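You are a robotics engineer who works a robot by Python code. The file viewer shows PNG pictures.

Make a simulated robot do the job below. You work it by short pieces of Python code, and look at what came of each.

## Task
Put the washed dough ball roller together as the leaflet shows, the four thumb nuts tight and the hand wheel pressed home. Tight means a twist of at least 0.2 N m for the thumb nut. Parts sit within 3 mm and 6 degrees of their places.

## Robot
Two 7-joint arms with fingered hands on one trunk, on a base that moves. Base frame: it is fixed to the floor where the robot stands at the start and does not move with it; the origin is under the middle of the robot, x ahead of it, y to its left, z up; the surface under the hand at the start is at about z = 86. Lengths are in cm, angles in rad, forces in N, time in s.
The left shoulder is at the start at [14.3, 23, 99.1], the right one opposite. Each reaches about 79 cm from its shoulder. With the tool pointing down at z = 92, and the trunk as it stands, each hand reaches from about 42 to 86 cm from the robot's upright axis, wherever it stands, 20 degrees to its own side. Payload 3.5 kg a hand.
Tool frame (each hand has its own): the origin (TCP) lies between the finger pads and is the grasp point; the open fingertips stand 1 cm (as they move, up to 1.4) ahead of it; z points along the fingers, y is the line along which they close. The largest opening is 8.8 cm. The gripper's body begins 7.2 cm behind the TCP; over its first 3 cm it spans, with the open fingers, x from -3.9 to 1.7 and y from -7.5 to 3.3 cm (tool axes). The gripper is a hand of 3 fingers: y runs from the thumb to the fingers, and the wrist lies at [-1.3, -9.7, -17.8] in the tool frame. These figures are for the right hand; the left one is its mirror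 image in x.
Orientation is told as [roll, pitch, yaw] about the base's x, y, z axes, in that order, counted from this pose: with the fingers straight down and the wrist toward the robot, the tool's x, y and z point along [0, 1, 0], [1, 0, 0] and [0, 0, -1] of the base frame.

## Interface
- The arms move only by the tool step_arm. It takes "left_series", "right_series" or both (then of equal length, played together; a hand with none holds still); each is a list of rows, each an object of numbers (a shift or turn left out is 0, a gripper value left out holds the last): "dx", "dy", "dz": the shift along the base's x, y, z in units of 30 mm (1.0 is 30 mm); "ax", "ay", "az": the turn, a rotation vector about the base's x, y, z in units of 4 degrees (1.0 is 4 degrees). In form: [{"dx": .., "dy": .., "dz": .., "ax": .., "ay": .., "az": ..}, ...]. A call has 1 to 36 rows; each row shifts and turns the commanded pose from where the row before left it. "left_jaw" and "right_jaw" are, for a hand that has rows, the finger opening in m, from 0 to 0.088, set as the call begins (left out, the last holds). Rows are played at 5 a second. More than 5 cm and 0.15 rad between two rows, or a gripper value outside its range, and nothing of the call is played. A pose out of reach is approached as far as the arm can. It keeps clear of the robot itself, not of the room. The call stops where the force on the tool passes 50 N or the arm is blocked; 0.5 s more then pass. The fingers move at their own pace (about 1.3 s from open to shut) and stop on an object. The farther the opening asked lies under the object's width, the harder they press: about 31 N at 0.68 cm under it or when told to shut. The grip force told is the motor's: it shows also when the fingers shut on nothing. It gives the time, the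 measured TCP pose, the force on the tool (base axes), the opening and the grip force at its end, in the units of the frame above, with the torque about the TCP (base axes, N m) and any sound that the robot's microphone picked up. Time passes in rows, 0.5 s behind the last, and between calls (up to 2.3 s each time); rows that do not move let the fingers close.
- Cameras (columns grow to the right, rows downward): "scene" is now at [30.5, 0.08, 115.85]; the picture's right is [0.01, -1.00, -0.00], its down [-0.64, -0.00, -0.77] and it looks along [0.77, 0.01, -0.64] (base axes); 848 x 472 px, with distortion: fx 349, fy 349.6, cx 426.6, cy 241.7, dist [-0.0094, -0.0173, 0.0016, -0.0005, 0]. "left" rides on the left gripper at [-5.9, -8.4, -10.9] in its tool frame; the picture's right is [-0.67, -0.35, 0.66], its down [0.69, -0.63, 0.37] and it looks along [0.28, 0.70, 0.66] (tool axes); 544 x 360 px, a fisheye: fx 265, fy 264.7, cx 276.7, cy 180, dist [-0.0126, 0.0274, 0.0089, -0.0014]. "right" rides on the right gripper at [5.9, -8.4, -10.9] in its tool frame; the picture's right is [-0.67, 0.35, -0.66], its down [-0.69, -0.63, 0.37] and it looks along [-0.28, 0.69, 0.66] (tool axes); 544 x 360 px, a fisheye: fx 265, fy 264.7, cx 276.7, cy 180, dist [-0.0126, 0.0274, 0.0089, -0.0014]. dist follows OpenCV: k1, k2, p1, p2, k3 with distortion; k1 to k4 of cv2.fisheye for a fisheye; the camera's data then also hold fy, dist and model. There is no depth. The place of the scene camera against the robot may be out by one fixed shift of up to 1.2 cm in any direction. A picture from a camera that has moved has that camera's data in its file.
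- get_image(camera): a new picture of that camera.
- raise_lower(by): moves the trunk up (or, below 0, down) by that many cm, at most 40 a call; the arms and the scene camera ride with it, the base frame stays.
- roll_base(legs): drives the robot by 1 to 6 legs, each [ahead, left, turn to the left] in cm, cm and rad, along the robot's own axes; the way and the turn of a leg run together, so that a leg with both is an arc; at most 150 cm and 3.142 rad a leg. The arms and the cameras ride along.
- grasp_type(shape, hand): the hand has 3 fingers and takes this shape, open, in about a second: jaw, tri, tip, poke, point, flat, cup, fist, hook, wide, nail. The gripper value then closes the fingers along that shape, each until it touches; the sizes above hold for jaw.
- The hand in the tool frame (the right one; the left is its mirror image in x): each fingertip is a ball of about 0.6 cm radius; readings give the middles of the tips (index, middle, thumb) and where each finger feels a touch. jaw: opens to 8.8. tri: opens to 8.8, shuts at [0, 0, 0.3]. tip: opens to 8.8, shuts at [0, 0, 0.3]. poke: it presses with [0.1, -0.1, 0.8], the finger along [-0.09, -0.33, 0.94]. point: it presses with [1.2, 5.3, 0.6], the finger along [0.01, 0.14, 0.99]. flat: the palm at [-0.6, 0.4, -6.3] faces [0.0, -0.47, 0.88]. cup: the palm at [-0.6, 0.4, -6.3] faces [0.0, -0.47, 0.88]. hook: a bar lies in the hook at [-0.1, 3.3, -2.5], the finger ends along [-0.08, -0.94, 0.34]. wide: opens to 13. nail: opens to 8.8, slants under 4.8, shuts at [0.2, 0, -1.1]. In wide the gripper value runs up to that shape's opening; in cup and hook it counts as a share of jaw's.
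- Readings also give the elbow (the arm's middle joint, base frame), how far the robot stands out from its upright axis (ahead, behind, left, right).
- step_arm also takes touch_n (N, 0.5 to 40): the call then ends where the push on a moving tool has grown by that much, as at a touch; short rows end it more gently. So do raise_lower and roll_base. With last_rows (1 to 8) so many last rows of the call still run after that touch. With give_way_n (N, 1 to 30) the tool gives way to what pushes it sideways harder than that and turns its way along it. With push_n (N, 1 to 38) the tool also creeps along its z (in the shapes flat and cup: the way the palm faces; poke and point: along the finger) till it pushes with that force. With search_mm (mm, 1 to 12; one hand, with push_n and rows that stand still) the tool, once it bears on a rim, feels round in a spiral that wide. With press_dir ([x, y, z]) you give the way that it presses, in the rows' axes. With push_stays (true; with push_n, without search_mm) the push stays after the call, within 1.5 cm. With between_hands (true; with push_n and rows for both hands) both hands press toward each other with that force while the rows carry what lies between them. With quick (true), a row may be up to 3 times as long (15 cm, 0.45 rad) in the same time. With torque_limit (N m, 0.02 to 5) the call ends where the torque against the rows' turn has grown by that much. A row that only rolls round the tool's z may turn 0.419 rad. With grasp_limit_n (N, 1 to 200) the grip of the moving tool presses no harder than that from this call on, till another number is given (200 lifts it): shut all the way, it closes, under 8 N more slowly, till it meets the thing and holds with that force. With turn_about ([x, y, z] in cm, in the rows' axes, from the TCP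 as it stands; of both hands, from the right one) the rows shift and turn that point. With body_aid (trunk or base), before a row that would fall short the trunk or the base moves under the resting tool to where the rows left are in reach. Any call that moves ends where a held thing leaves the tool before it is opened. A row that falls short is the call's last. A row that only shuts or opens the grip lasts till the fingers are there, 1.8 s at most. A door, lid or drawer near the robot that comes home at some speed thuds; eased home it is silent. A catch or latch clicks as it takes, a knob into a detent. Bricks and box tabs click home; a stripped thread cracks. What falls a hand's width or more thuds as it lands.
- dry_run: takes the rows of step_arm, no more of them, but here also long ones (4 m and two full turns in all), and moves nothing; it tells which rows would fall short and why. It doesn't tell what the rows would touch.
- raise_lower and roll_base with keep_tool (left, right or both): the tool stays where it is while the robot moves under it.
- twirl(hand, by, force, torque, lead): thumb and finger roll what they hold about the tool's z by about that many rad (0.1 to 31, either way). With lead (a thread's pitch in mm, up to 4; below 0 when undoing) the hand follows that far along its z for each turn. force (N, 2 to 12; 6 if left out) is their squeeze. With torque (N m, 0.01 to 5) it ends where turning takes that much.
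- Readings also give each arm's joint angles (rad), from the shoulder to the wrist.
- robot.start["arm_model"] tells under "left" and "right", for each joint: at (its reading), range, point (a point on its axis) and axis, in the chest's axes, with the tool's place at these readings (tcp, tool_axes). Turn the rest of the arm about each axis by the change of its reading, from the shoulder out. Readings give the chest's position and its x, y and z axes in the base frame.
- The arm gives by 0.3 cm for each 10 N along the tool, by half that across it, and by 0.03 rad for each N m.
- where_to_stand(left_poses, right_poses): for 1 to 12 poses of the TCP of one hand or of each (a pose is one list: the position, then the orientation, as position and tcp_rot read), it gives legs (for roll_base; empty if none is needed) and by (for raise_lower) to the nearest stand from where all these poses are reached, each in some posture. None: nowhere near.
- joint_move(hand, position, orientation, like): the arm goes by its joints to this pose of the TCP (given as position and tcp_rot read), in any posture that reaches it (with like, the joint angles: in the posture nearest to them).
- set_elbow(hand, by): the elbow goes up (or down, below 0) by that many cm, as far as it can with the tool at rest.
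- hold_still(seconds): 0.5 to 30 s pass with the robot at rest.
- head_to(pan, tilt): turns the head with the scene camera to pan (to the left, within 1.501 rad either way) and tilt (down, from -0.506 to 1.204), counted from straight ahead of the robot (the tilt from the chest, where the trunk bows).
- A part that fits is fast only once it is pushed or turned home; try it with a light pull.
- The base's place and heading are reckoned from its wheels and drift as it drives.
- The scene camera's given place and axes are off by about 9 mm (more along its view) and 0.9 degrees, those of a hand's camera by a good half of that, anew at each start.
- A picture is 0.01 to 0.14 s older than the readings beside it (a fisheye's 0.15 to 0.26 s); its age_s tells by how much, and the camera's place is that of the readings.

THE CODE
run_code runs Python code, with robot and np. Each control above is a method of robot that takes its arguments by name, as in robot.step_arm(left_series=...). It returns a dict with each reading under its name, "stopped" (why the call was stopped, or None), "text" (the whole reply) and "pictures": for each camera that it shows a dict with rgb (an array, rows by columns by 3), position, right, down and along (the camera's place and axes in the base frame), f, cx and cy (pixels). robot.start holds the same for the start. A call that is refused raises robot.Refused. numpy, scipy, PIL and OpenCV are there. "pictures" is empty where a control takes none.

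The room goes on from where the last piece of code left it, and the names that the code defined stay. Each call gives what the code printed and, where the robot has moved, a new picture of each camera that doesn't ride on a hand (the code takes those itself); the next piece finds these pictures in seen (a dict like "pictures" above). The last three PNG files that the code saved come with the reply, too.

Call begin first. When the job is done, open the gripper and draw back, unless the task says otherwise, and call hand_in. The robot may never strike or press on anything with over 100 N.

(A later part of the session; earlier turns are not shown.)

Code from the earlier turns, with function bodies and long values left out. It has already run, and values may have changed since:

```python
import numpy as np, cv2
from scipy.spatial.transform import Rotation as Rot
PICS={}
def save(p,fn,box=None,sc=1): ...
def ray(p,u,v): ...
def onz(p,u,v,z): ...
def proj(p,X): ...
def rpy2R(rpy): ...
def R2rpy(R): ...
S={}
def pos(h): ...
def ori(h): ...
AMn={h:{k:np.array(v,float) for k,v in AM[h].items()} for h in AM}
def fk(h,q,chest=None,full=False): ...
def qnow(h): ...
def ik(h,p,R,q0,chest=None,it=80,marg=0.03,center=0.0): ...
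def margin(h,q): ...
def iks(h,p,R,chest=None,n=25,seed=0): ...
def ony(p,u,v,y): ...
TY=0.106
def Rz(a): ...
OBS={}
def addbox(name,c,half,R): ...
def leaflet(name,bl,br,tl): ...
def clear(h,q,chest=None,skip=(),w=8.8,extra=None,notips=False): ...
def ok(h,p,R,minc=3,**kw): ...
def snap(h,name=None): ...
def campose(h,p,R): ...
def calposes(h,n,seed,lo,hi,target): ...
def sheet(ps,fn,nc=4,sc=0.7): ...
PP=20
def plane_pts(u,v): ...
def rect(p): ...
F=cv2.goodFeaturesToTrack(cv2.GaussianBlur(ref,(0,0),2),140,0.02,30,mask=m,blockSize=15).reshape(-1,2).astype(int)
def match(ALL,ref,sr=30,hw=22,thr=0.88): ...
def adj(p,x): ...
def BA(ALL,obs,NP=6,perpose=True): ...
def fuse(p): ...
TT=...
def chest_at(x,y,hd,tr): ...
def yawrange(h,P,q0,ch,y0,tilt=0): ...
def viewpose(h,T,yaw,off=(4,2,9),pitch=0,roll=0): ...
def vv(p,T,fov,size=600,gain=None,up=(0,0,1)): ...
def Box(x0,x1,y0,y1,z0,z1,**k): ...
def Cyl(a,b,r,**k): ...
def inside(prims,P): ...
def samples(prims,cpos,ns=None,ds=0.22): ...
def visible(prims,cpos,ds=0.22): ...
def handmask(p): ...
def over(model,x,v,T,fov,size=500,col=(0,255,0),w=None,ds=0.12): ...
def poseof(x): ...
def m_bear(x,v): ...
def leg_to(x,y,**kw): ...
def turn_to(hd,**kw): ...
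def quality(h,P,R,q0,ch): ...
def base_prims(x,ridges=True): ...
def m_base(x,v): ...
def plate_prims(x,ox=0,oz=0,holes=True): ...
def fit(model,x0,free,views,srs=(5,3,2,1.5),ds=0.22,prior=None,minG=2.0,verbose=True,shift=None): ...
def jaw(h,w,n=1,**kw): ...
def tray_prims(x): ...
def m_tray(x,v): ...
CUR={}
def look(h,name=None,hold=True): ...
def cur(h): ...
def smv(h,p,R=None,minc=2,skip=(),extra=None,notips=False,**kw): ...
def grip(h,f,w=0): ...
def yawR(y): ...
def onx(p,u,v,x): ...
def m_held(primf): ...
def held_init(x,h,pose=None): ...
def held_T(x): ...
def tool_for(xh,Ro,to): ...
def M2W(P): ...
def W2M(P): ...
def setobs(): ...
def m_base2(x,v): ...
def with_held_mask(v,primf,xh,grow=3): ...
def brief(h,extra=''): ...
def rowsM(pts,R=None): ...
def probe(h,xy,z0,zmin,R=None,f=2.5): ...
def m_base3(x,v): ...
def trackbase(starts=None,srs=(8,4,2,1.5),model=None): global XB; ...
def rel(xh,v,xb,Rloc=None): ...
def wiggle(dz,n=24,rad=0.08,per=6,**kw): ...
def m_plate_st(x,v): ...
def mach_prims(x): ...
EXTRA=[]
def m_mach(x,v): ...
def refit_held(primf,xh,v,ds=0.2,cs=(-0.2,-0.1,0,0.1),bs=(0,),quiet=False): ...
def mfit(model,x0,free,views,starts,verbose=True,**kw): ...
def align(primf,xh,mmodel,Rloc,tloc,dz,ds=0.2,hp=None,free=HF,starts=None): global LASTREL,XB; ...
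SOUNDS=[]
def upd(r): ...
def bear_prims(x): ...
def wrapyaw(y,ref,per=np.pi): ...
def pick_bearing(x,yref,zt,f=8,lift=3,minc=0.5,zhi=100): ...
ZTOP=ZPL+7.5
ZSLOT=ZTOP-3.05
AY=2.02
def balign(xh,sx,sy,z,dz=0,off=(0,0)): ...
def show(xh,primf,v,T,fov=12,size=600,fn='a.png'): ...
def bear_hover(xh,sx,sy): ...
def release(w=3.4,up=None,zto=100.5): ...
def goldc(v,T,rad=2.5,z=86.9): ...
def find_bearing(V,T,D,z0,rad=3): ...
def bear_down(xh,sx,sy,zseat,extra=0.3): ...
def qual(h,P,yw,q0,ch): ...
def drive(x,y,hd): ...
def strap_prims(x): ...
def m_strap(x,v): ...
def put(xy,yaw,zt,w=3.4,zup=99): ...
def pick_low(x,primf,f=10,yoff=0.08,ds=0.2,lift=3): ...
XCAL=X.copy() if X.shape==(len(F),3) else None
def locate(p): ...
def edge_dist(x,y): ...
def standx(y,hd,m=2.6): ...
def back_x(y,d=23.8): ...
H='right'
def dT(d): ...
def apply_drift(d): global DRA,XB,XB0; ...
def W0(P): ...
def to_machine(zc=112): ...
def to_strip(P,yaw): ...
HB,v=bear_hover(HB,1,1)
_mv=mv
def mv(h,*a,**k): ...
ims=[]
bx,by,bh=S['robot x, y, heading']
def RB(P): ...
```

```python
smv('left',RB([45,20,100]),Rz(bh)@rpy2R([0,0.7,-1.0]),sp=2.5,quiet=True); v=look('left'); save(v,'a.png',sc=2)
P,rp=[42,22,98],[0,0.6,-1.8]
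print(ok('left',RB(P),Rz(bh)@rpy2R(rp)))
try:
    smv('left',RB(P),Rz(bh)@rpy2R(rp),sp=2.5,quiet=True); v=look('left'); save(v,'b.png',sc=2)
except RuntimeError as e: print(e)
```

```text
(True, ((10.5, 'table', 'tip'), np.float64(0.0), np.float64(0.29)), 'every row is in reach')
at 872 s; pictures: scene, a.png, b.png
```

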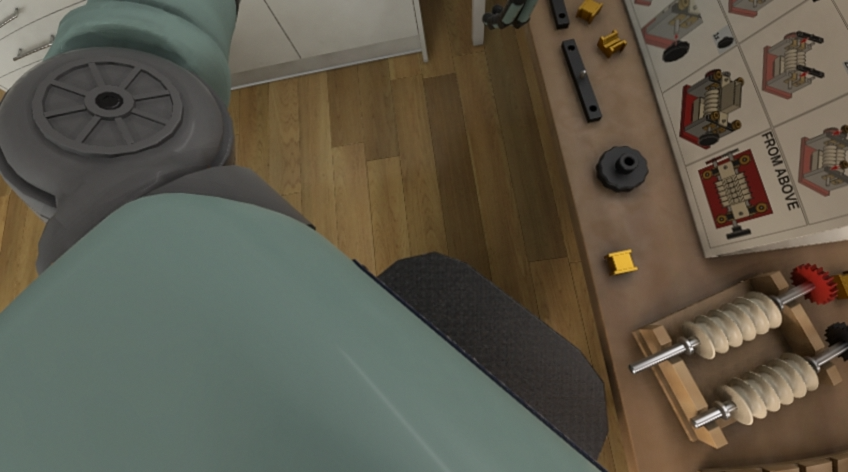

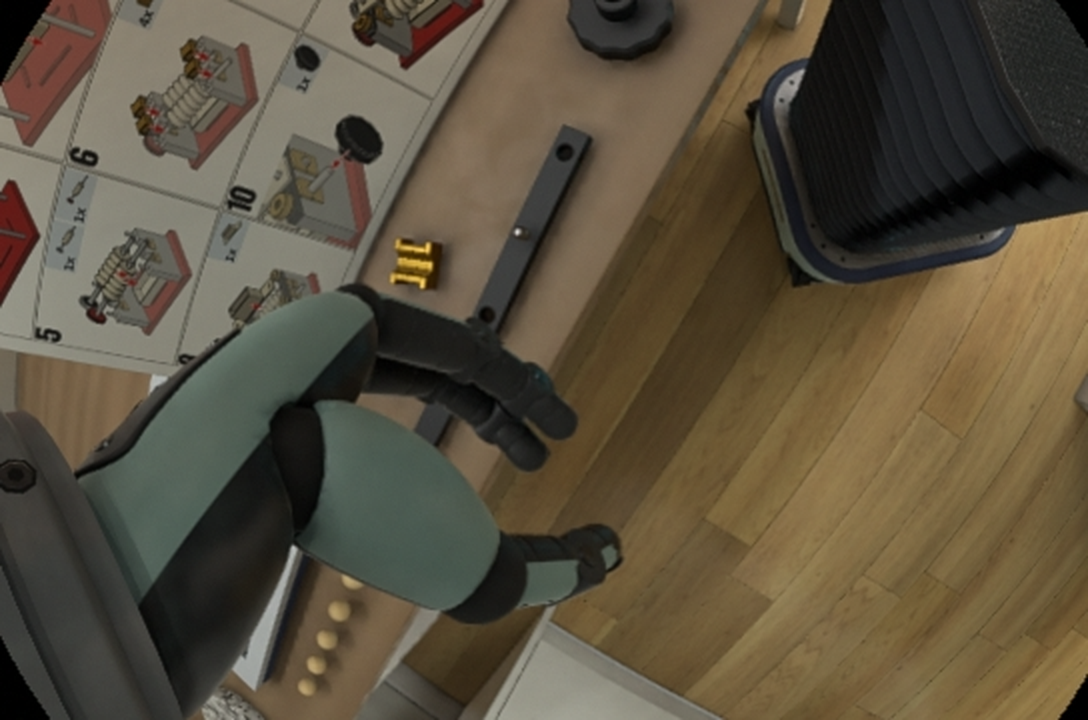

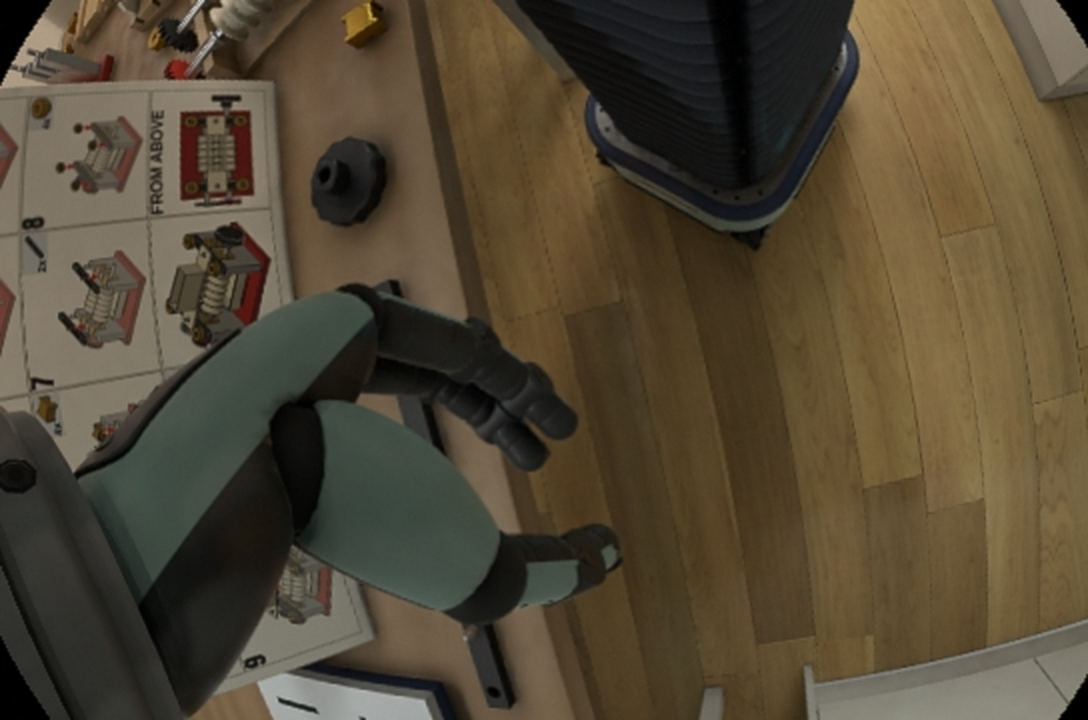

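```python
def search_view(h,T,lo,hi,n=400,seed=0,minc=4,cosmin=0.9,rel_=True):
    rng=np.random.default_rng(seed);best=[];q=qnow(h);bh=S['robot x, y, heading'][2]
    sg=np.array([1 if h=='right' else -1,1,1.]); dirt=np.array([0.05,0.7,0.7])*sg   # a free part of the picture
    for i in range(n*20):
        P=rng.uniform(lo,hi); P=RB(P) if rel_ else P
        R=Rot.from_rotvec(rng.normal(0,0.7,3)).as_matrix()@ori(h)
        c,a=campose(h,P,R); d=np.array(T)-c; d/=np.linalg.norm(d)
        if d@(R@dirt)/np.linalg.norm(dirt)<0.95: continue
        q1,e=ik(h,P,R,q,it=25)
        if e<0.1 and margin(h,q1).min()>0.08 and clear(h,q1)[0]>minc: best.append((np.abs(q1-q).max(),P,R))
        if len(best)>=12: break
    best.sort(key=lambda t:t[0])
    for _,P,R in best:
        o=ok(h,P,R,minc)
        if o[0]: return P,R
    return None
PR=search_view('left',RB([5,0,86]),[30,15,88],[48,40,102]); print(PR[0],R2rpy(PR[1]))
smv('left',*PR,sp=2.5,quiet=True); v=look('left'); save(v,'a.png',sc=2)
```

```text
[29.3024  9.2824 91.0498] [-0.5601  0.1121 -0.9822]
at 875 s; pictures: scene, a.png
```

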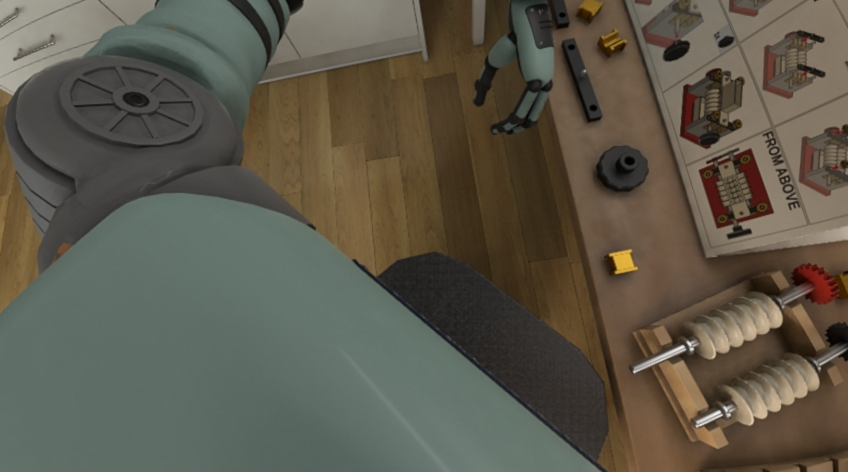

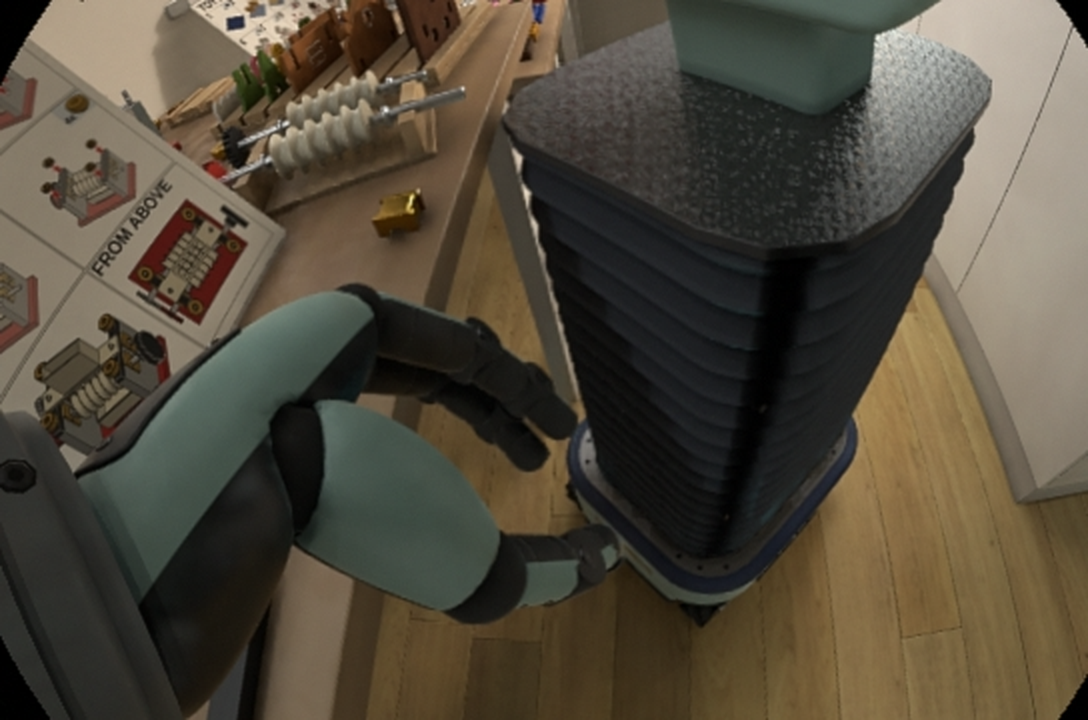

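```python
addbox('apron',W0([74.5,28,80]),[36,80.5,6],Rz(TY)); OBS['apron']=(OBS['table'][0]-[0,0,4],np.array([36,80.5,5.]),OBS['table'][2])
jaw('left',8)
smv('left',RB([34,34,85]),Rz(bh)@rpy2R([-0.2,0.2,-1.5]),sp=2.5,quiet=True)
for z in (70,58,50):
    try: smv('left',RB([32,36,z]),Rz(bh)@rpy2R([-0.1,0.1,-1.6]),sp=2.5,quiet=True); print(z)
    except RuntimeError as e: print(e); break
v=look('left'); save(v,'a.png',sc=2.5); print(v['position'],v['along'])
```

```text
70
58
50
[ 3.1858 19.8035 62.0593] [ 0.6204 -0.2351 -0.7482]
at 883 s; pictures: scene, a.png
```

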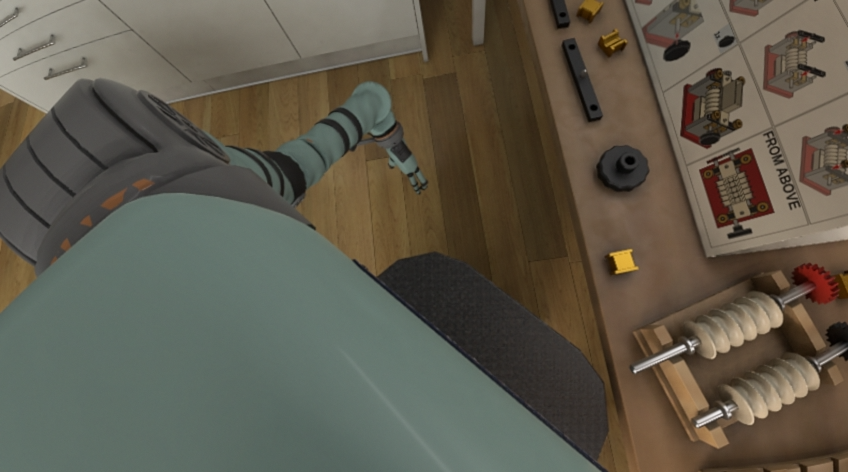

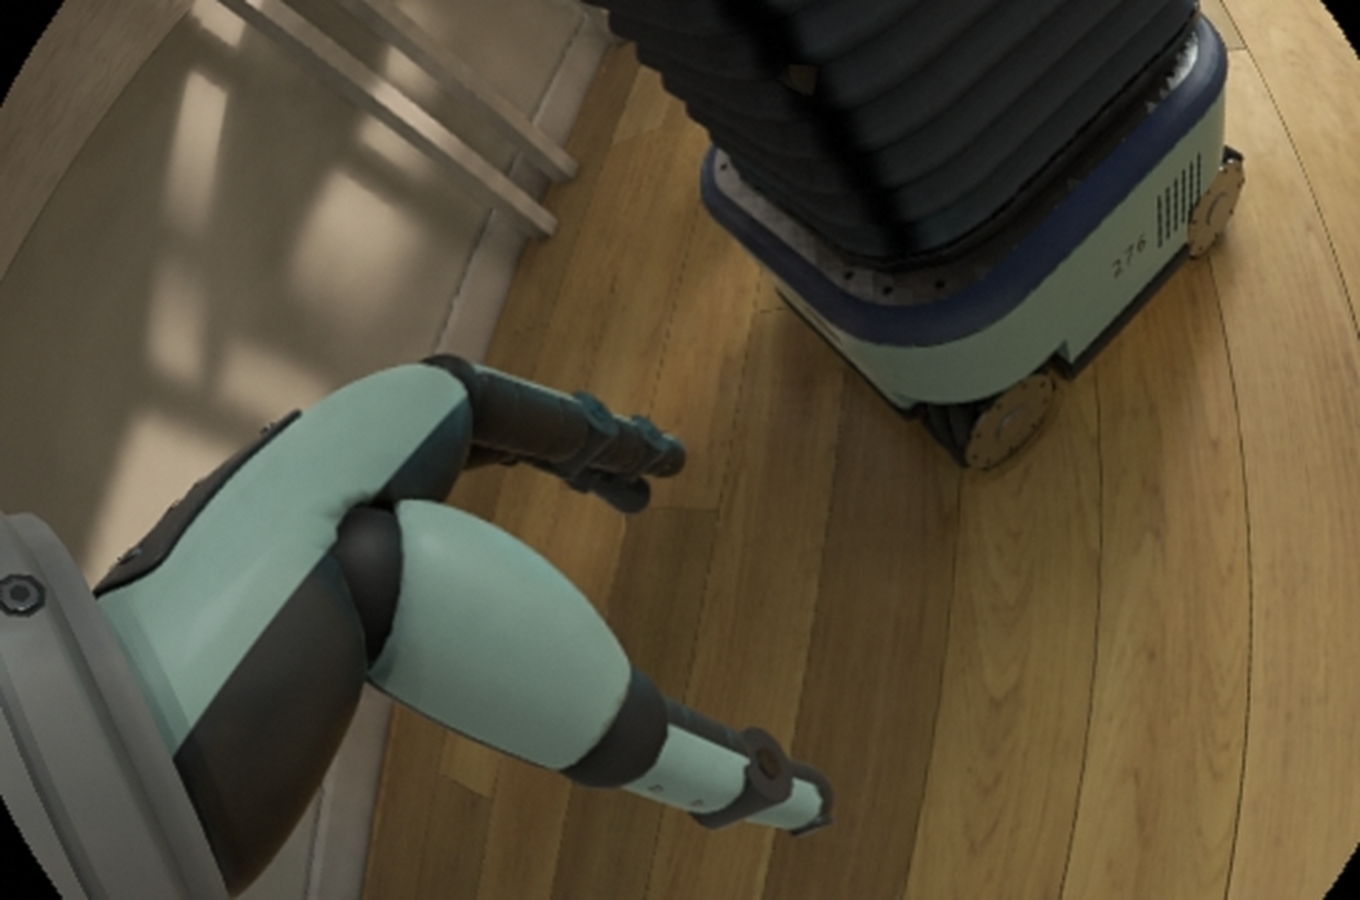

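```python
w1=vv(v,np.array(v['position'])+ray(v,320,31)*40,10,400)
PR=search_view('left',RB([-35,-5,0]),[5,38,50],[30,55,70],minc=6); print(PR and (PR[0],R2rpy(PR[1])))
if PR:
    smv('left',*PR,sp=2.5,quiet=True); v=look('left'); save(v,'a.png',sc=2)
save(w1,'b.png')
```

```text
(array([-3.4083,  9.9763, 51.8151]), array([-0.5089,  0.0013, -0.9115]))
at 886 s; pictures: scene, a.png, b.png
```

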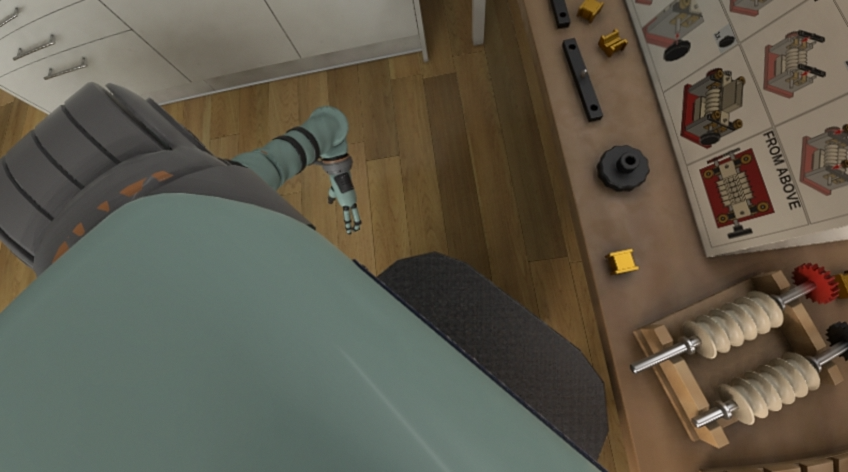

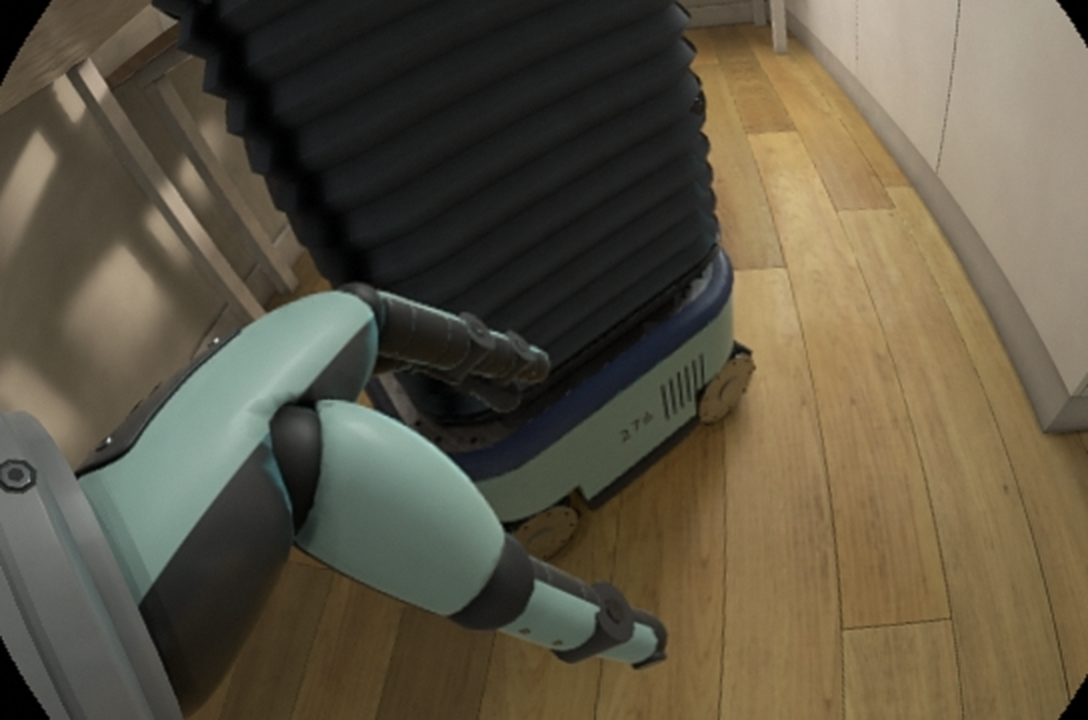

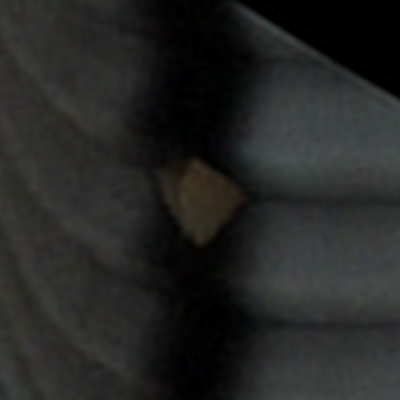

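```python
smv('left',RB([32,38,70]),Rz(bh)@rpy2R([-0.1,0.1,-1.5]),sp=2.5,quiet=True)
smv('left',RB([34,36,95]),Rz(bh)@rpy2R([0,0.1,-1.0]),sp=2.5,quiet=True)
smv('left',RB([42,30,118]),Rz(bh)@rpy2R([0,0,-0.1]),sp=2.5,quiet=True)
smv('right',[74,-28,124],yawR(0.7),sp=2.5,quiet=True)
r=upd(robot.roll_base(legs=[[0,38,0]])); CUR.clear(); print(S['robot x, y, heading'],r['stopped']); brief('right')
r=upd(robot.roll_base(legs=[[0,0,-1.5]])); print(S['robot x, y, heading'],r['stopped']); brief('right')
upd(robot.head_to(pan=0,tilt=1.0)); s=look('scene'); save(s,'a.png',sc=1.8)
```

```text
[-10.44, -3.14, 0.892] None
 r p [43.85, -3.22, 123.95] r [0.004, -0.009, 0.71] F [-0.7, 0.7, -0.5] T [0.0, 0.0, -0.02] w 4.93 g 0.0 
[-10.27, -3.31, -0.616] None
 r p [-7.2, -57.43, 124.0] r [0.0, -0.009, -0.803] F [0.2, 0.9, 0.1] T [0.0, 0.0, 0.03] w 4.93 g 0.1
at 906 s; pictures: scene, a.png
```

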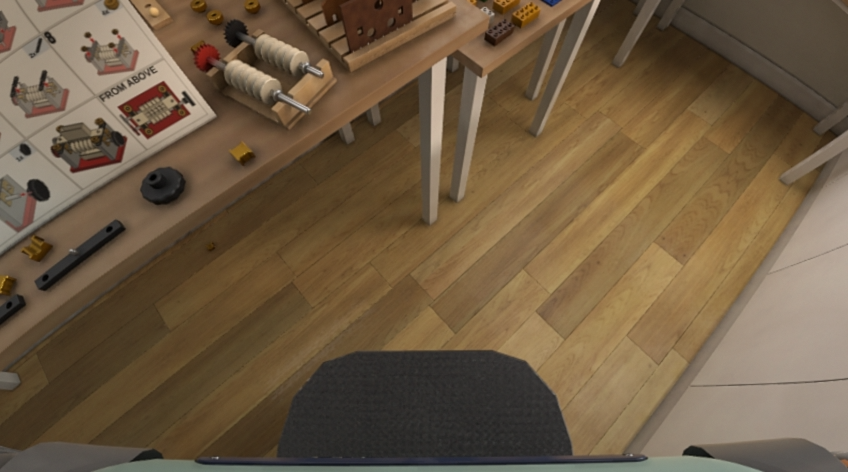

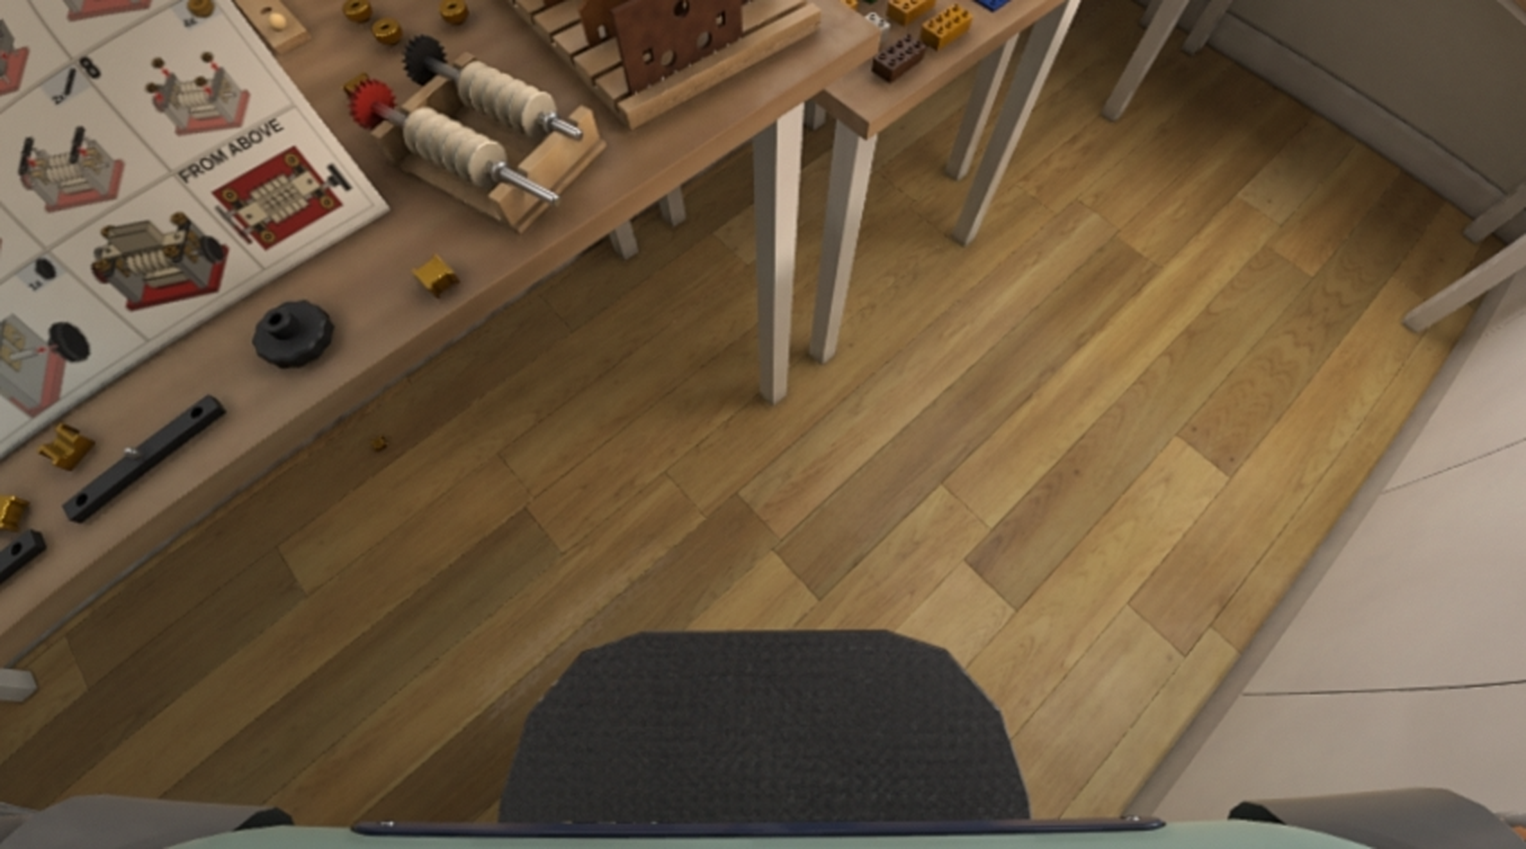

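```python
Pf=onz(s,380/1.8,443/1.8,1); print(Pf)
from scipy.optimize import minimize
TT=np.vstack([[0,12.55,88.4,0.535],[1.5,11.65,90.34,0.505],TT]) if len(TT)==7 else TT
for h in('left','right'):
    ch=chest_at(0,0,0,0); m=AMn[h]; best=[]
    for i in range(12):
        q0=np.random.uniform(m['range'][:,0],m['range'][:,1])
        so=minimize(lambda q:fk(h,q,ch)[0][2],q0,bounds=m['range']); best.append((so.fun,so.x))
    z,q=min(best,key=lambda t:t[0]); p,R,pts,_=fk(h,q,ch,True); print(h,p.round(1),R2rpy(R).round(2),q.round(2),pts[1].round(1))
print(robot.where_to_stand(left_poses=[[20,30,3,0,0.4,0]])['text'])
print(robot.where_to_stand(left_poses=[[20,30,12,0,0.4,0]])['text'])
ims=[vv(s,Pf,16,472)['rgb']]
for pan in (1.45,-1.45):
    upd(robot.head_to(pan=pan,tilt=0.25)); ims.append(look('scene')['rgb'])
save(np.hstack(ims[:2]),'a.png'); save(ims[2],'b.png'); upd(robot.head_to(pan=0,tilt=0.2))
```

```text
[93.7757 26.8047  1.    ]
left [16.7 24.   7. ] [0.07 0.5  0.92] [ 0.55 -0.05  1.55  0.2   2.86 -0.07  2.94] [16.7 24.  86.3]
right [ 16.7 -23.9   7. ] [-0.07  0.5   2.32] [ 0.55  0.14 -1.53  0.2  -0.69  0.08 -0.02] [ 16.6 -24.   86.3]
legs: None
by: None
legs: None
by: None
at 914 s; pictures: scene, a.png, b.png
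```

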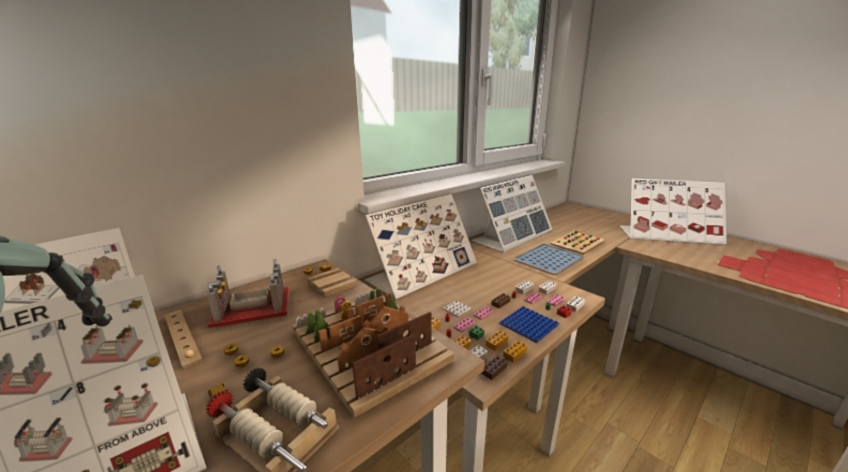

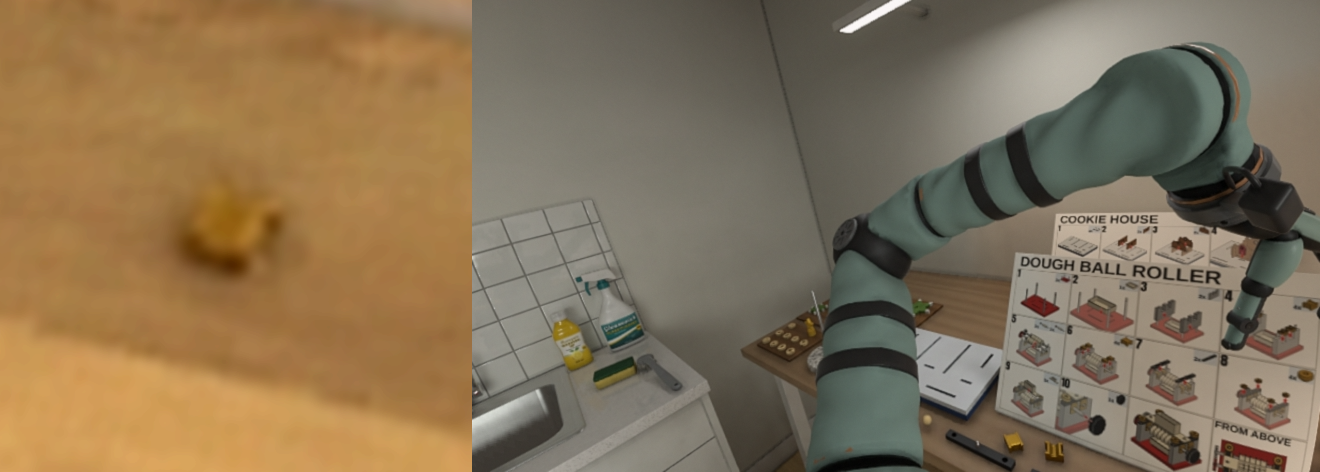

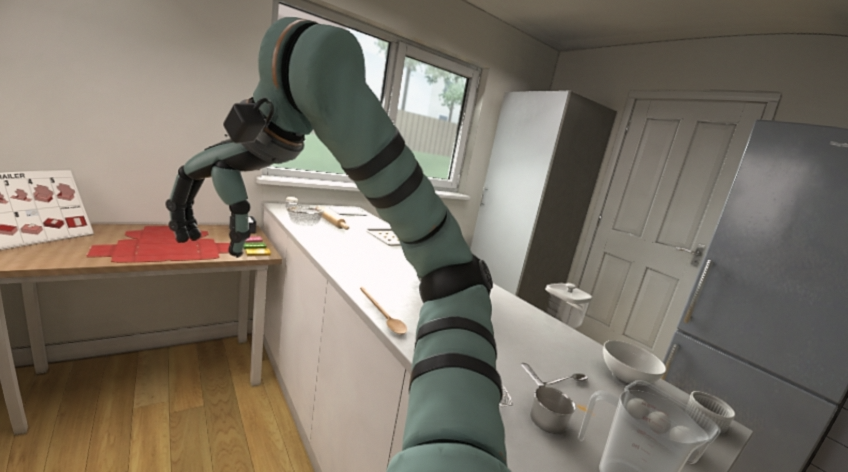

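```python
PICS['floor1']=s
upd(robot.raise_lower(by=20)); CUR.clear(); brief('right'); brief('left')
smv('right',RB([45,-22,150]),Rz(S['robot x, y, heading'][2])@rpy2R([0,0,0]),sp=2.5,quiet=True)
r=upd(robot.roll_base(legs=[[0,0,-1.3]])); CUR.clear(); print(S['robot x, y, heading'],r['stopped'])
upd(robot.head_to(pan=0,tilt=0.75)); save(look('scene','k1'),'a.png',sc=1.8)
upd(robot.head_to(pan=-0.9,tilt=0.5)); save(look('scene','k2'),'b.png',sc=1.0)
upd(robot.head_to(pan=0.3,tilt=0.5)); look('scene','k3');
```

```text
 r p [-7.02, -57.52, 143.86] r [0.0, -0.011, -0.803] F [0.0, -0.4, -0.1] T [-0.01, 0.03, 0.0] w 4.93 g 0.0 
 l p [41.15, -2.62, 138.11] r [0.004, -0.005, -0.721] F [0.3, 0.3, -0.4] T [0.02, 0.03, 0.04] w 8.08 g 0.1 
[-10.6, -3.47, -1.9] None
at 931 s; pictures: scene, a.png, b.png
```

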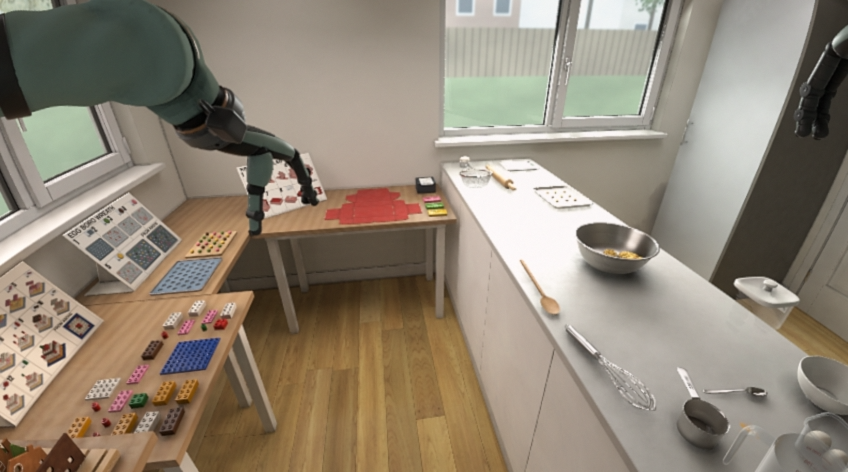

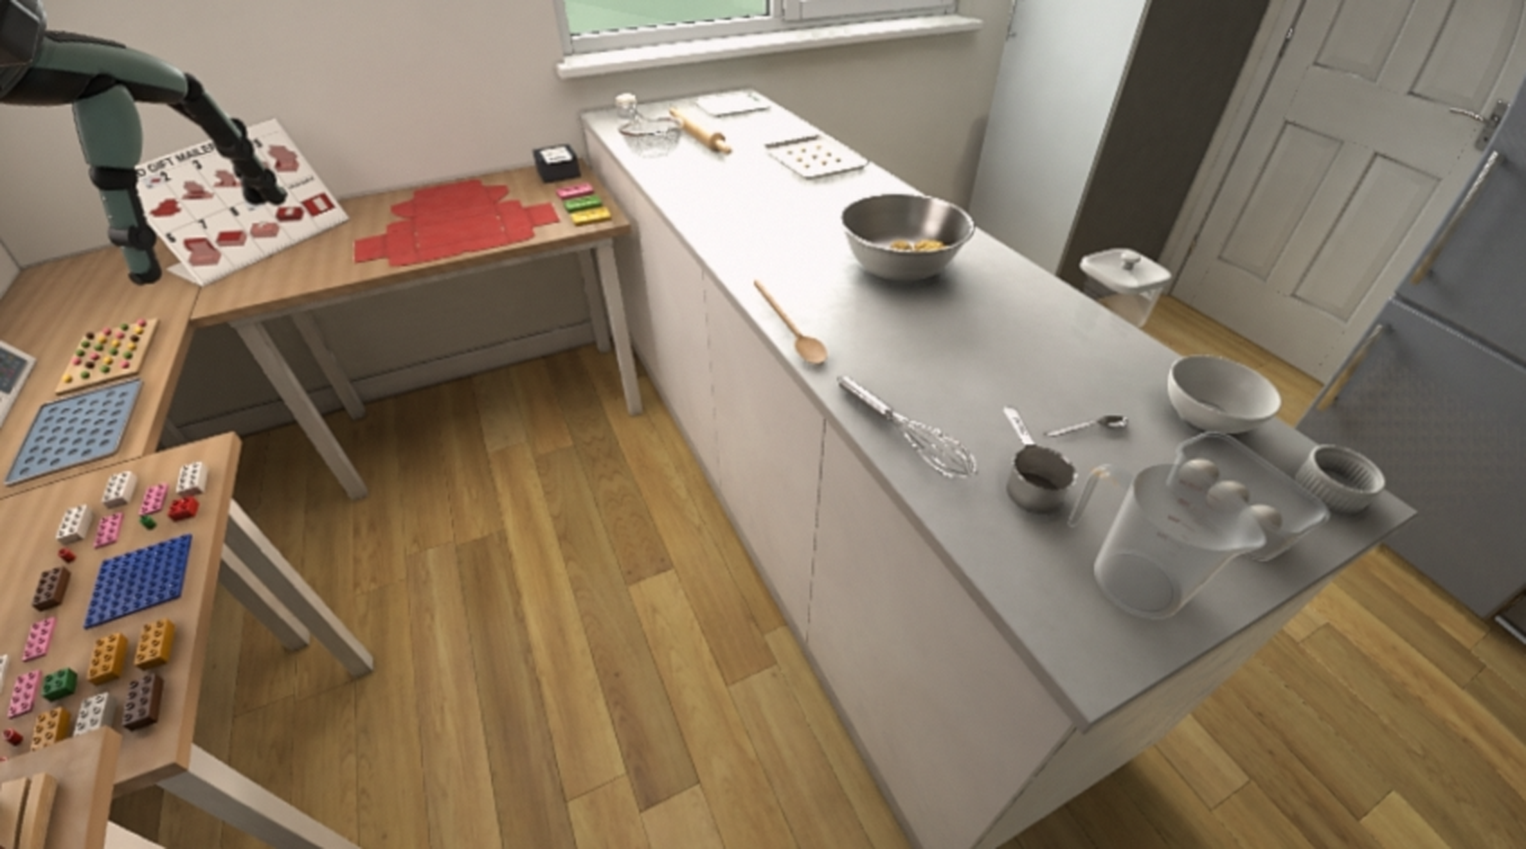

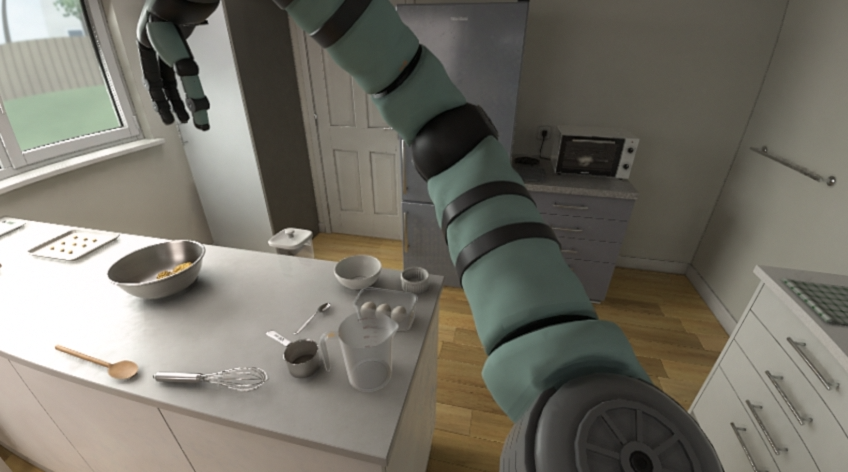

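```python
k1=PICS['k1'];k2=PICS['k2'];f1=PICS['floor1']
c1=onz(k1,975/1.8,848/1.8,0); print('foot',onz(k1,920/1.8,848/1.8,0),onz(k1,640/1.8,385/1.8,0))
# counter height: its near top corner stands over the line of its foot
for z in (86,88,90,92): print(z,'corner',onz(k1,1087/1.8,727/1.8,z).round(1),'far',onz(k1,583/1.8,112/1.8,z).round(1))
for n,a,b in (('spoon',(756,282),(820,364)),('whisk',(840,380),(976,472)),('pin',(672,112),(730,152))):
    A=onz(k1,a[0]/1.8,a[1]/1.8,91 if n!='pin' else 93);B=onz(k1,b[0]/1.8,b[1]/1.8,91 if n!='pin' else 93); print(n,A.round(1),B.round(1),np.linalg.norm(A-B).round(1))
for a in ((355,250),(557,213),(440,182),(392,266)): print('mailer',onz(k1,a[0]/1.8,a[1]/1.8,75).round(1))
sheet([vv(k1,onz(k1,700/1.8,132/1.8,93),60,450),vv(k1,onz(k1,790/1.8,322/1.8,91),45,450),vv(k1,onz(k1,560/1.8,190/1.8,77),60,450)],'a.png',3,1)
```

```text
foot [-55.2062 -35.0507   0.    ] [ -28.5631 -207.6278    0.    ]
86 corner [-53.9 -25.7  86. ] far [ -29.6 -253.4   86. ]
88 corner [-52.7 -25.3  88. ] far [ -29.1 -246.2   88. ]
90 corner [-51.5 -24.9  90. ] far [ -28.6 -239.    90. ]
92 corner [-50.3 -24.5  92. ] far [ -28.2 -231.8   92. ]
spoon [ -47.  -115.1   91. ] [-48.6 -86.7  91. ] 28.4
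whisk [-50.  -81.8  91. ] [-59.3 -57.5  91. ] 26.1
pin [ -53.9 -218.3   93. ] [ -60.8 -178.9   93. ] 40.0
mailer [  40.2 -194.5   75. ]
mailer [ -13.3 -198.8   75. ]
mailer [  20.1 -236.1   75. ]
mailer [  29.8 -181.3   75. ]
at 931 s; pictures: a.png
```

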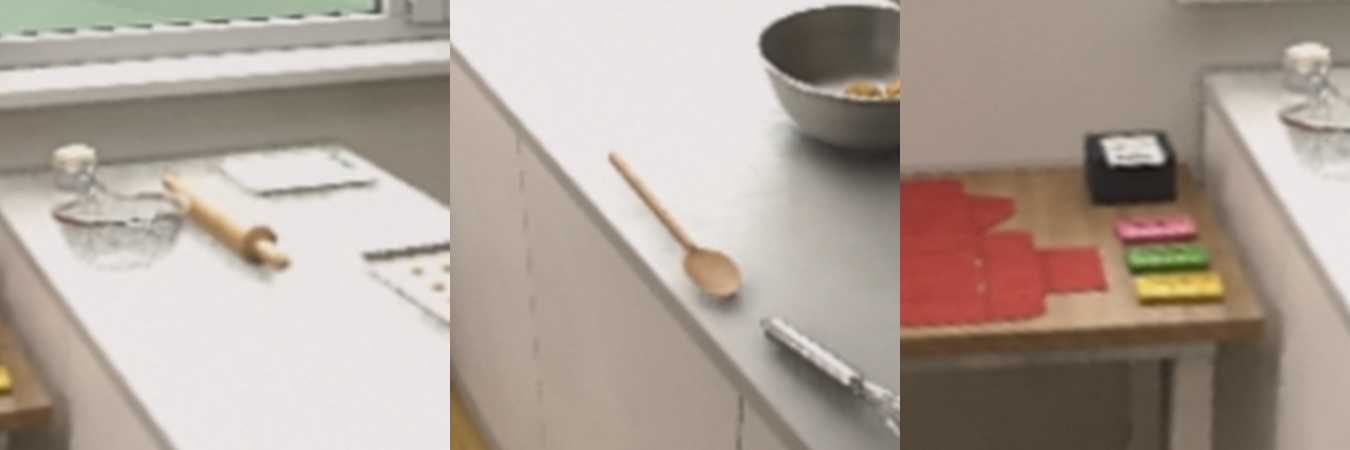

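```python
r=upd(robot.roll_base(legs=[[0,0,2.0]])); CUR.clear(); print(S['robot x, y, heading'],r['stopped']); brief('left'); brief('right')
upd(robot.head_to(pan=0.1,tilt=1.0)); s=look('scene','floor2')
leg_to(5,5); upd(robot.head_to(pan=0.1,tilt=0.9)); s=look('scene'); DR=locate(s); apply_drift(DR)
save(vv(PICS['floor2'],[92,27,1],60,500),'a.png')
```

```text
[-10.26, -3.57, 0.108] None
 l p [27.72, 31.66, 138.12] r [0.002, -0.004, 0.007] F [0.5, 0.2, -0.3] T [0.01, 0.02, 0.02] w 8.08 g 0.1 
 r p [36.88, -19.94, 150.0] r [0.001, 0.004, 0.113] F [-0.2, 0.5, 0.5] T [0.02, -0.04, -0.02] w 4.93 g 0.0 
drift [-0.577  1.175  0.01 ] n 135 res 0.05
at 942 s; pictures: scene, a.png
```

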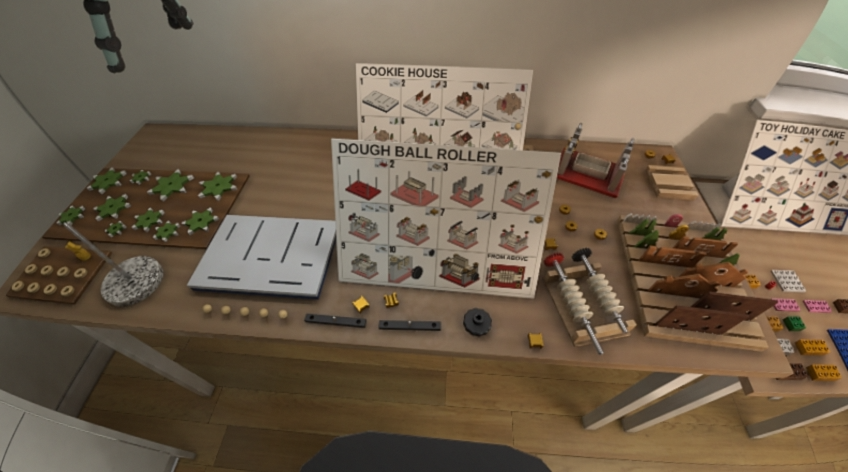

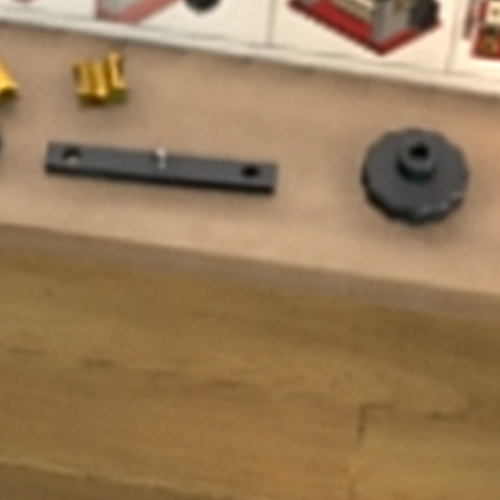

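```python
leg_to(16,0); CUR.clear()
upd(robot.head_to(pan=0.15,tilt=0.85)); s=look('scene'); DR=locate(s); apply_drift(DR)
H='left'
A_=np.c_[F,np.ones(len(F))]; Mx=np.linalg.lstsq(A_,XCAL,rcond=None)[0]
def leafpt(u,v): return W0(np.array([u/2+2*PP,v/2+2*PP,1])@Mx)   # u,v in the mosaic picture
TLc,TRc,BLc,BRc=leafpt(12,26),leafpt(1660,30),leafpt(22,1215),leafpt(1670,1212); print(TLc,TRc,BLc,BRc)
dn=(BLc-TLc+BRc-TRc);dn/=np.linalg.norm(dn); al=TLc-TRc;al-=dn*(al@dn);al/=np.linalg.norm(al)
Rg=np.array([al,np.cross(dn,al),dn]).T; print(R2rpy(Rg))
Pg=(TLc+TRc)/2+al*3+dn*1.2
smv(H,Pg-dn*8,Rg,jaw=3,sp=2.5,minc=1)
v=look(H); save(vv(v,Pg,30,600),'a.png')
```

```text
drift [-0.65   1.165  0.011] n 134 res 0.06
[ 63.3916  35.6025 112.5129] [ 67.6586  -6.2542 112.3644] [48.3548 33.976  86.2502] [52.7105 -7.8726 86.2563]
[-0.0021  0.5225  0.1036]
Traceback (most recent call last):
  File "code114", line 11, in <module>
    smv(H,Pg-dn*8,Rg,jaw=3,sp=2.5,minc=1)
    ~~~^^^^^^^^^^^^^^^^^^^^^^^^^^^^^^^^^^
  File "code42", line 27, in smv
    if not o: raise RuntimeError('not moved: %s %s'%(res,t))
              ^^^^^^^^^^^^^^^^^^^^^^^^^^^^^^^^^^^^^^^^^^^^^^
RuntimeError: not moved: ((7.8, 'leaf1', 'tip'), np.float64(15.5), np.float64(0.03)) left hand would fall short: row 6, 7, 8, 9, 10, 11, 12 (row 6: joint 1, 2 at its end (1 is at the shoulder); short by 1.6 cm and 0.035 rad; another posture of the arm reaches the last pose; with body_aid the robot looks for a place from which the rows are in reach)
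at 945 s; pictures: scene
```

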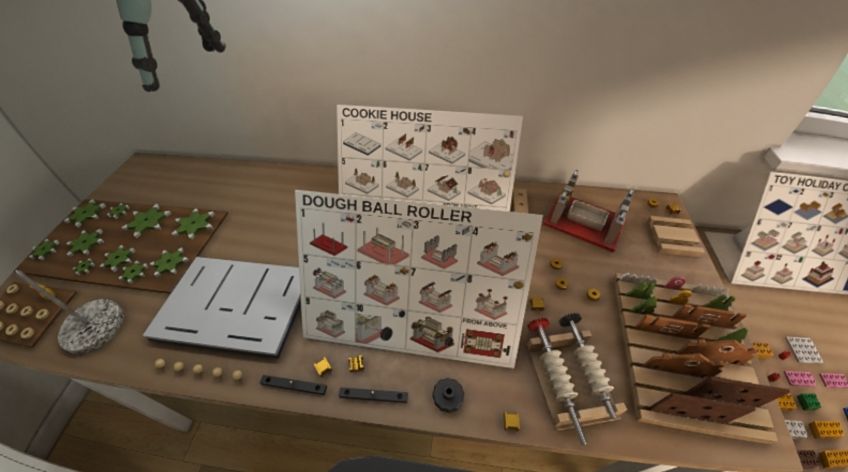

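```python
leaflet('leaf1',BLc,BRc,TLc); addbox('foot1',(BLc+BRc)/2+Rz(0.104)@[9.7,0,0],[9.7,21,0.15],Rz(0.104))
c,h_,R_=OBS['leaf2']; OBS['leaf2']=(c+[0.2,0,0.5],h_+[0,0.7,0],R_)
print(qnow('left'),pos('left'))
for h in ('left','right'):
  for q in iks(h,Pg-dn*6,Rg,n=30): print(h,q.round(2),margin(h,q).min().round(2),fk(h,q,full=True)[2][3].round(0),clear(h,q,notips=True))
```

```text
[-0.065  2.398  0.391  1.848  2.468 -1.108  0.74 ] [ 53.82  34.72 138.19]
left [ 1.16  0.29 -0.29  1.17  2.54  2.78  2.45] 0.09 [ 44.  29. 123.] (7.7, 'leaf1', 'hand')
left [ 1.99 -0.37  2.14  1.19 -1.13 -1.71  0.09] 0.03 [ 42.   7. 137.] (7.7, 'leaf1', 'hand')
left [ 1.75  0.72 -1.68  1.19 -1.73  1.54 -2.82] 0.18 [ 44.  34. 141.] (7.7, 'leaf1', 'hand')
left [ 1.35  0.59 -0.88  1.19  1.99 -2.16  1.51] 0.71 [ 44.  34. 130.] (7.7, 'leaf1', 'hand')
left [ 1.37 -0.35  0.92  1.19  0.18 -2.54  0.77] 0.05 [ 43.  12. 125.] (7.7, 'leaf1', 'hand')
left [ 1.38 -0.36  0.95  1.19  1.27  2.52  1.88] 0.04 [ 43.  12. 125.] (7.7, 'leaf1', 'hand')
at 945 s; pictures: none, as the robot has not moved
```

```python
def jmv(h,P,R,like):
    if np.array(R).shape==(3,): R=rpy2R(R)
    r=upd(robot.joint_move(hand=h,position=[float(a) for a in P],orientation=[float(a) for a in R2rpy(R)],like=[float(a) for a in like])); CUR.pop(h,None); brief(h); print(qnow(h)); return r
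qLgood=np.array([1.35,0.9,-0.88,1.6,1.99,-2.0,1.5])
jmv(H,[58,22,130],[0,0.3,0.1],qLgood); jaw(H,3)
smv(H,Pg-dn*5,Rg,sp=2,minc=1)
v=look(H)
d=locate(v)
w=vv(v,Pg,24,600)
for P in [TLc+(TRc-TLc)*t for t in np.linspace(0,1,60)]:
    u=proj(w,P)[0]; cv2.circle(w['rgb'],(int(u[0]),int(u[1])),1,(0,255,0),-1)
save(w,'a.png')
```

```text
l p [57.8, 22.01, 130.09] r [-0.004, 0.301, 0.102] F [-0.5, 1.0, -0.7] T [0.04, -0.02, -0.01] w 8.08 g 0.1 
[ 1.545  1.094 -0.949  1.829  2.283 -2.131  1.791]
 l p [67.26, 17.91, 115.55] r [0.004, 0.52, 0.104] F [0.8, -0.7, -0.1] T [0.0, 0.01, -0.01] w 2.96 g 0.0 
drift [-0.472  1.132  0.012] n 23 res 0.34
at 953 s; pictures: scene, a.png
```

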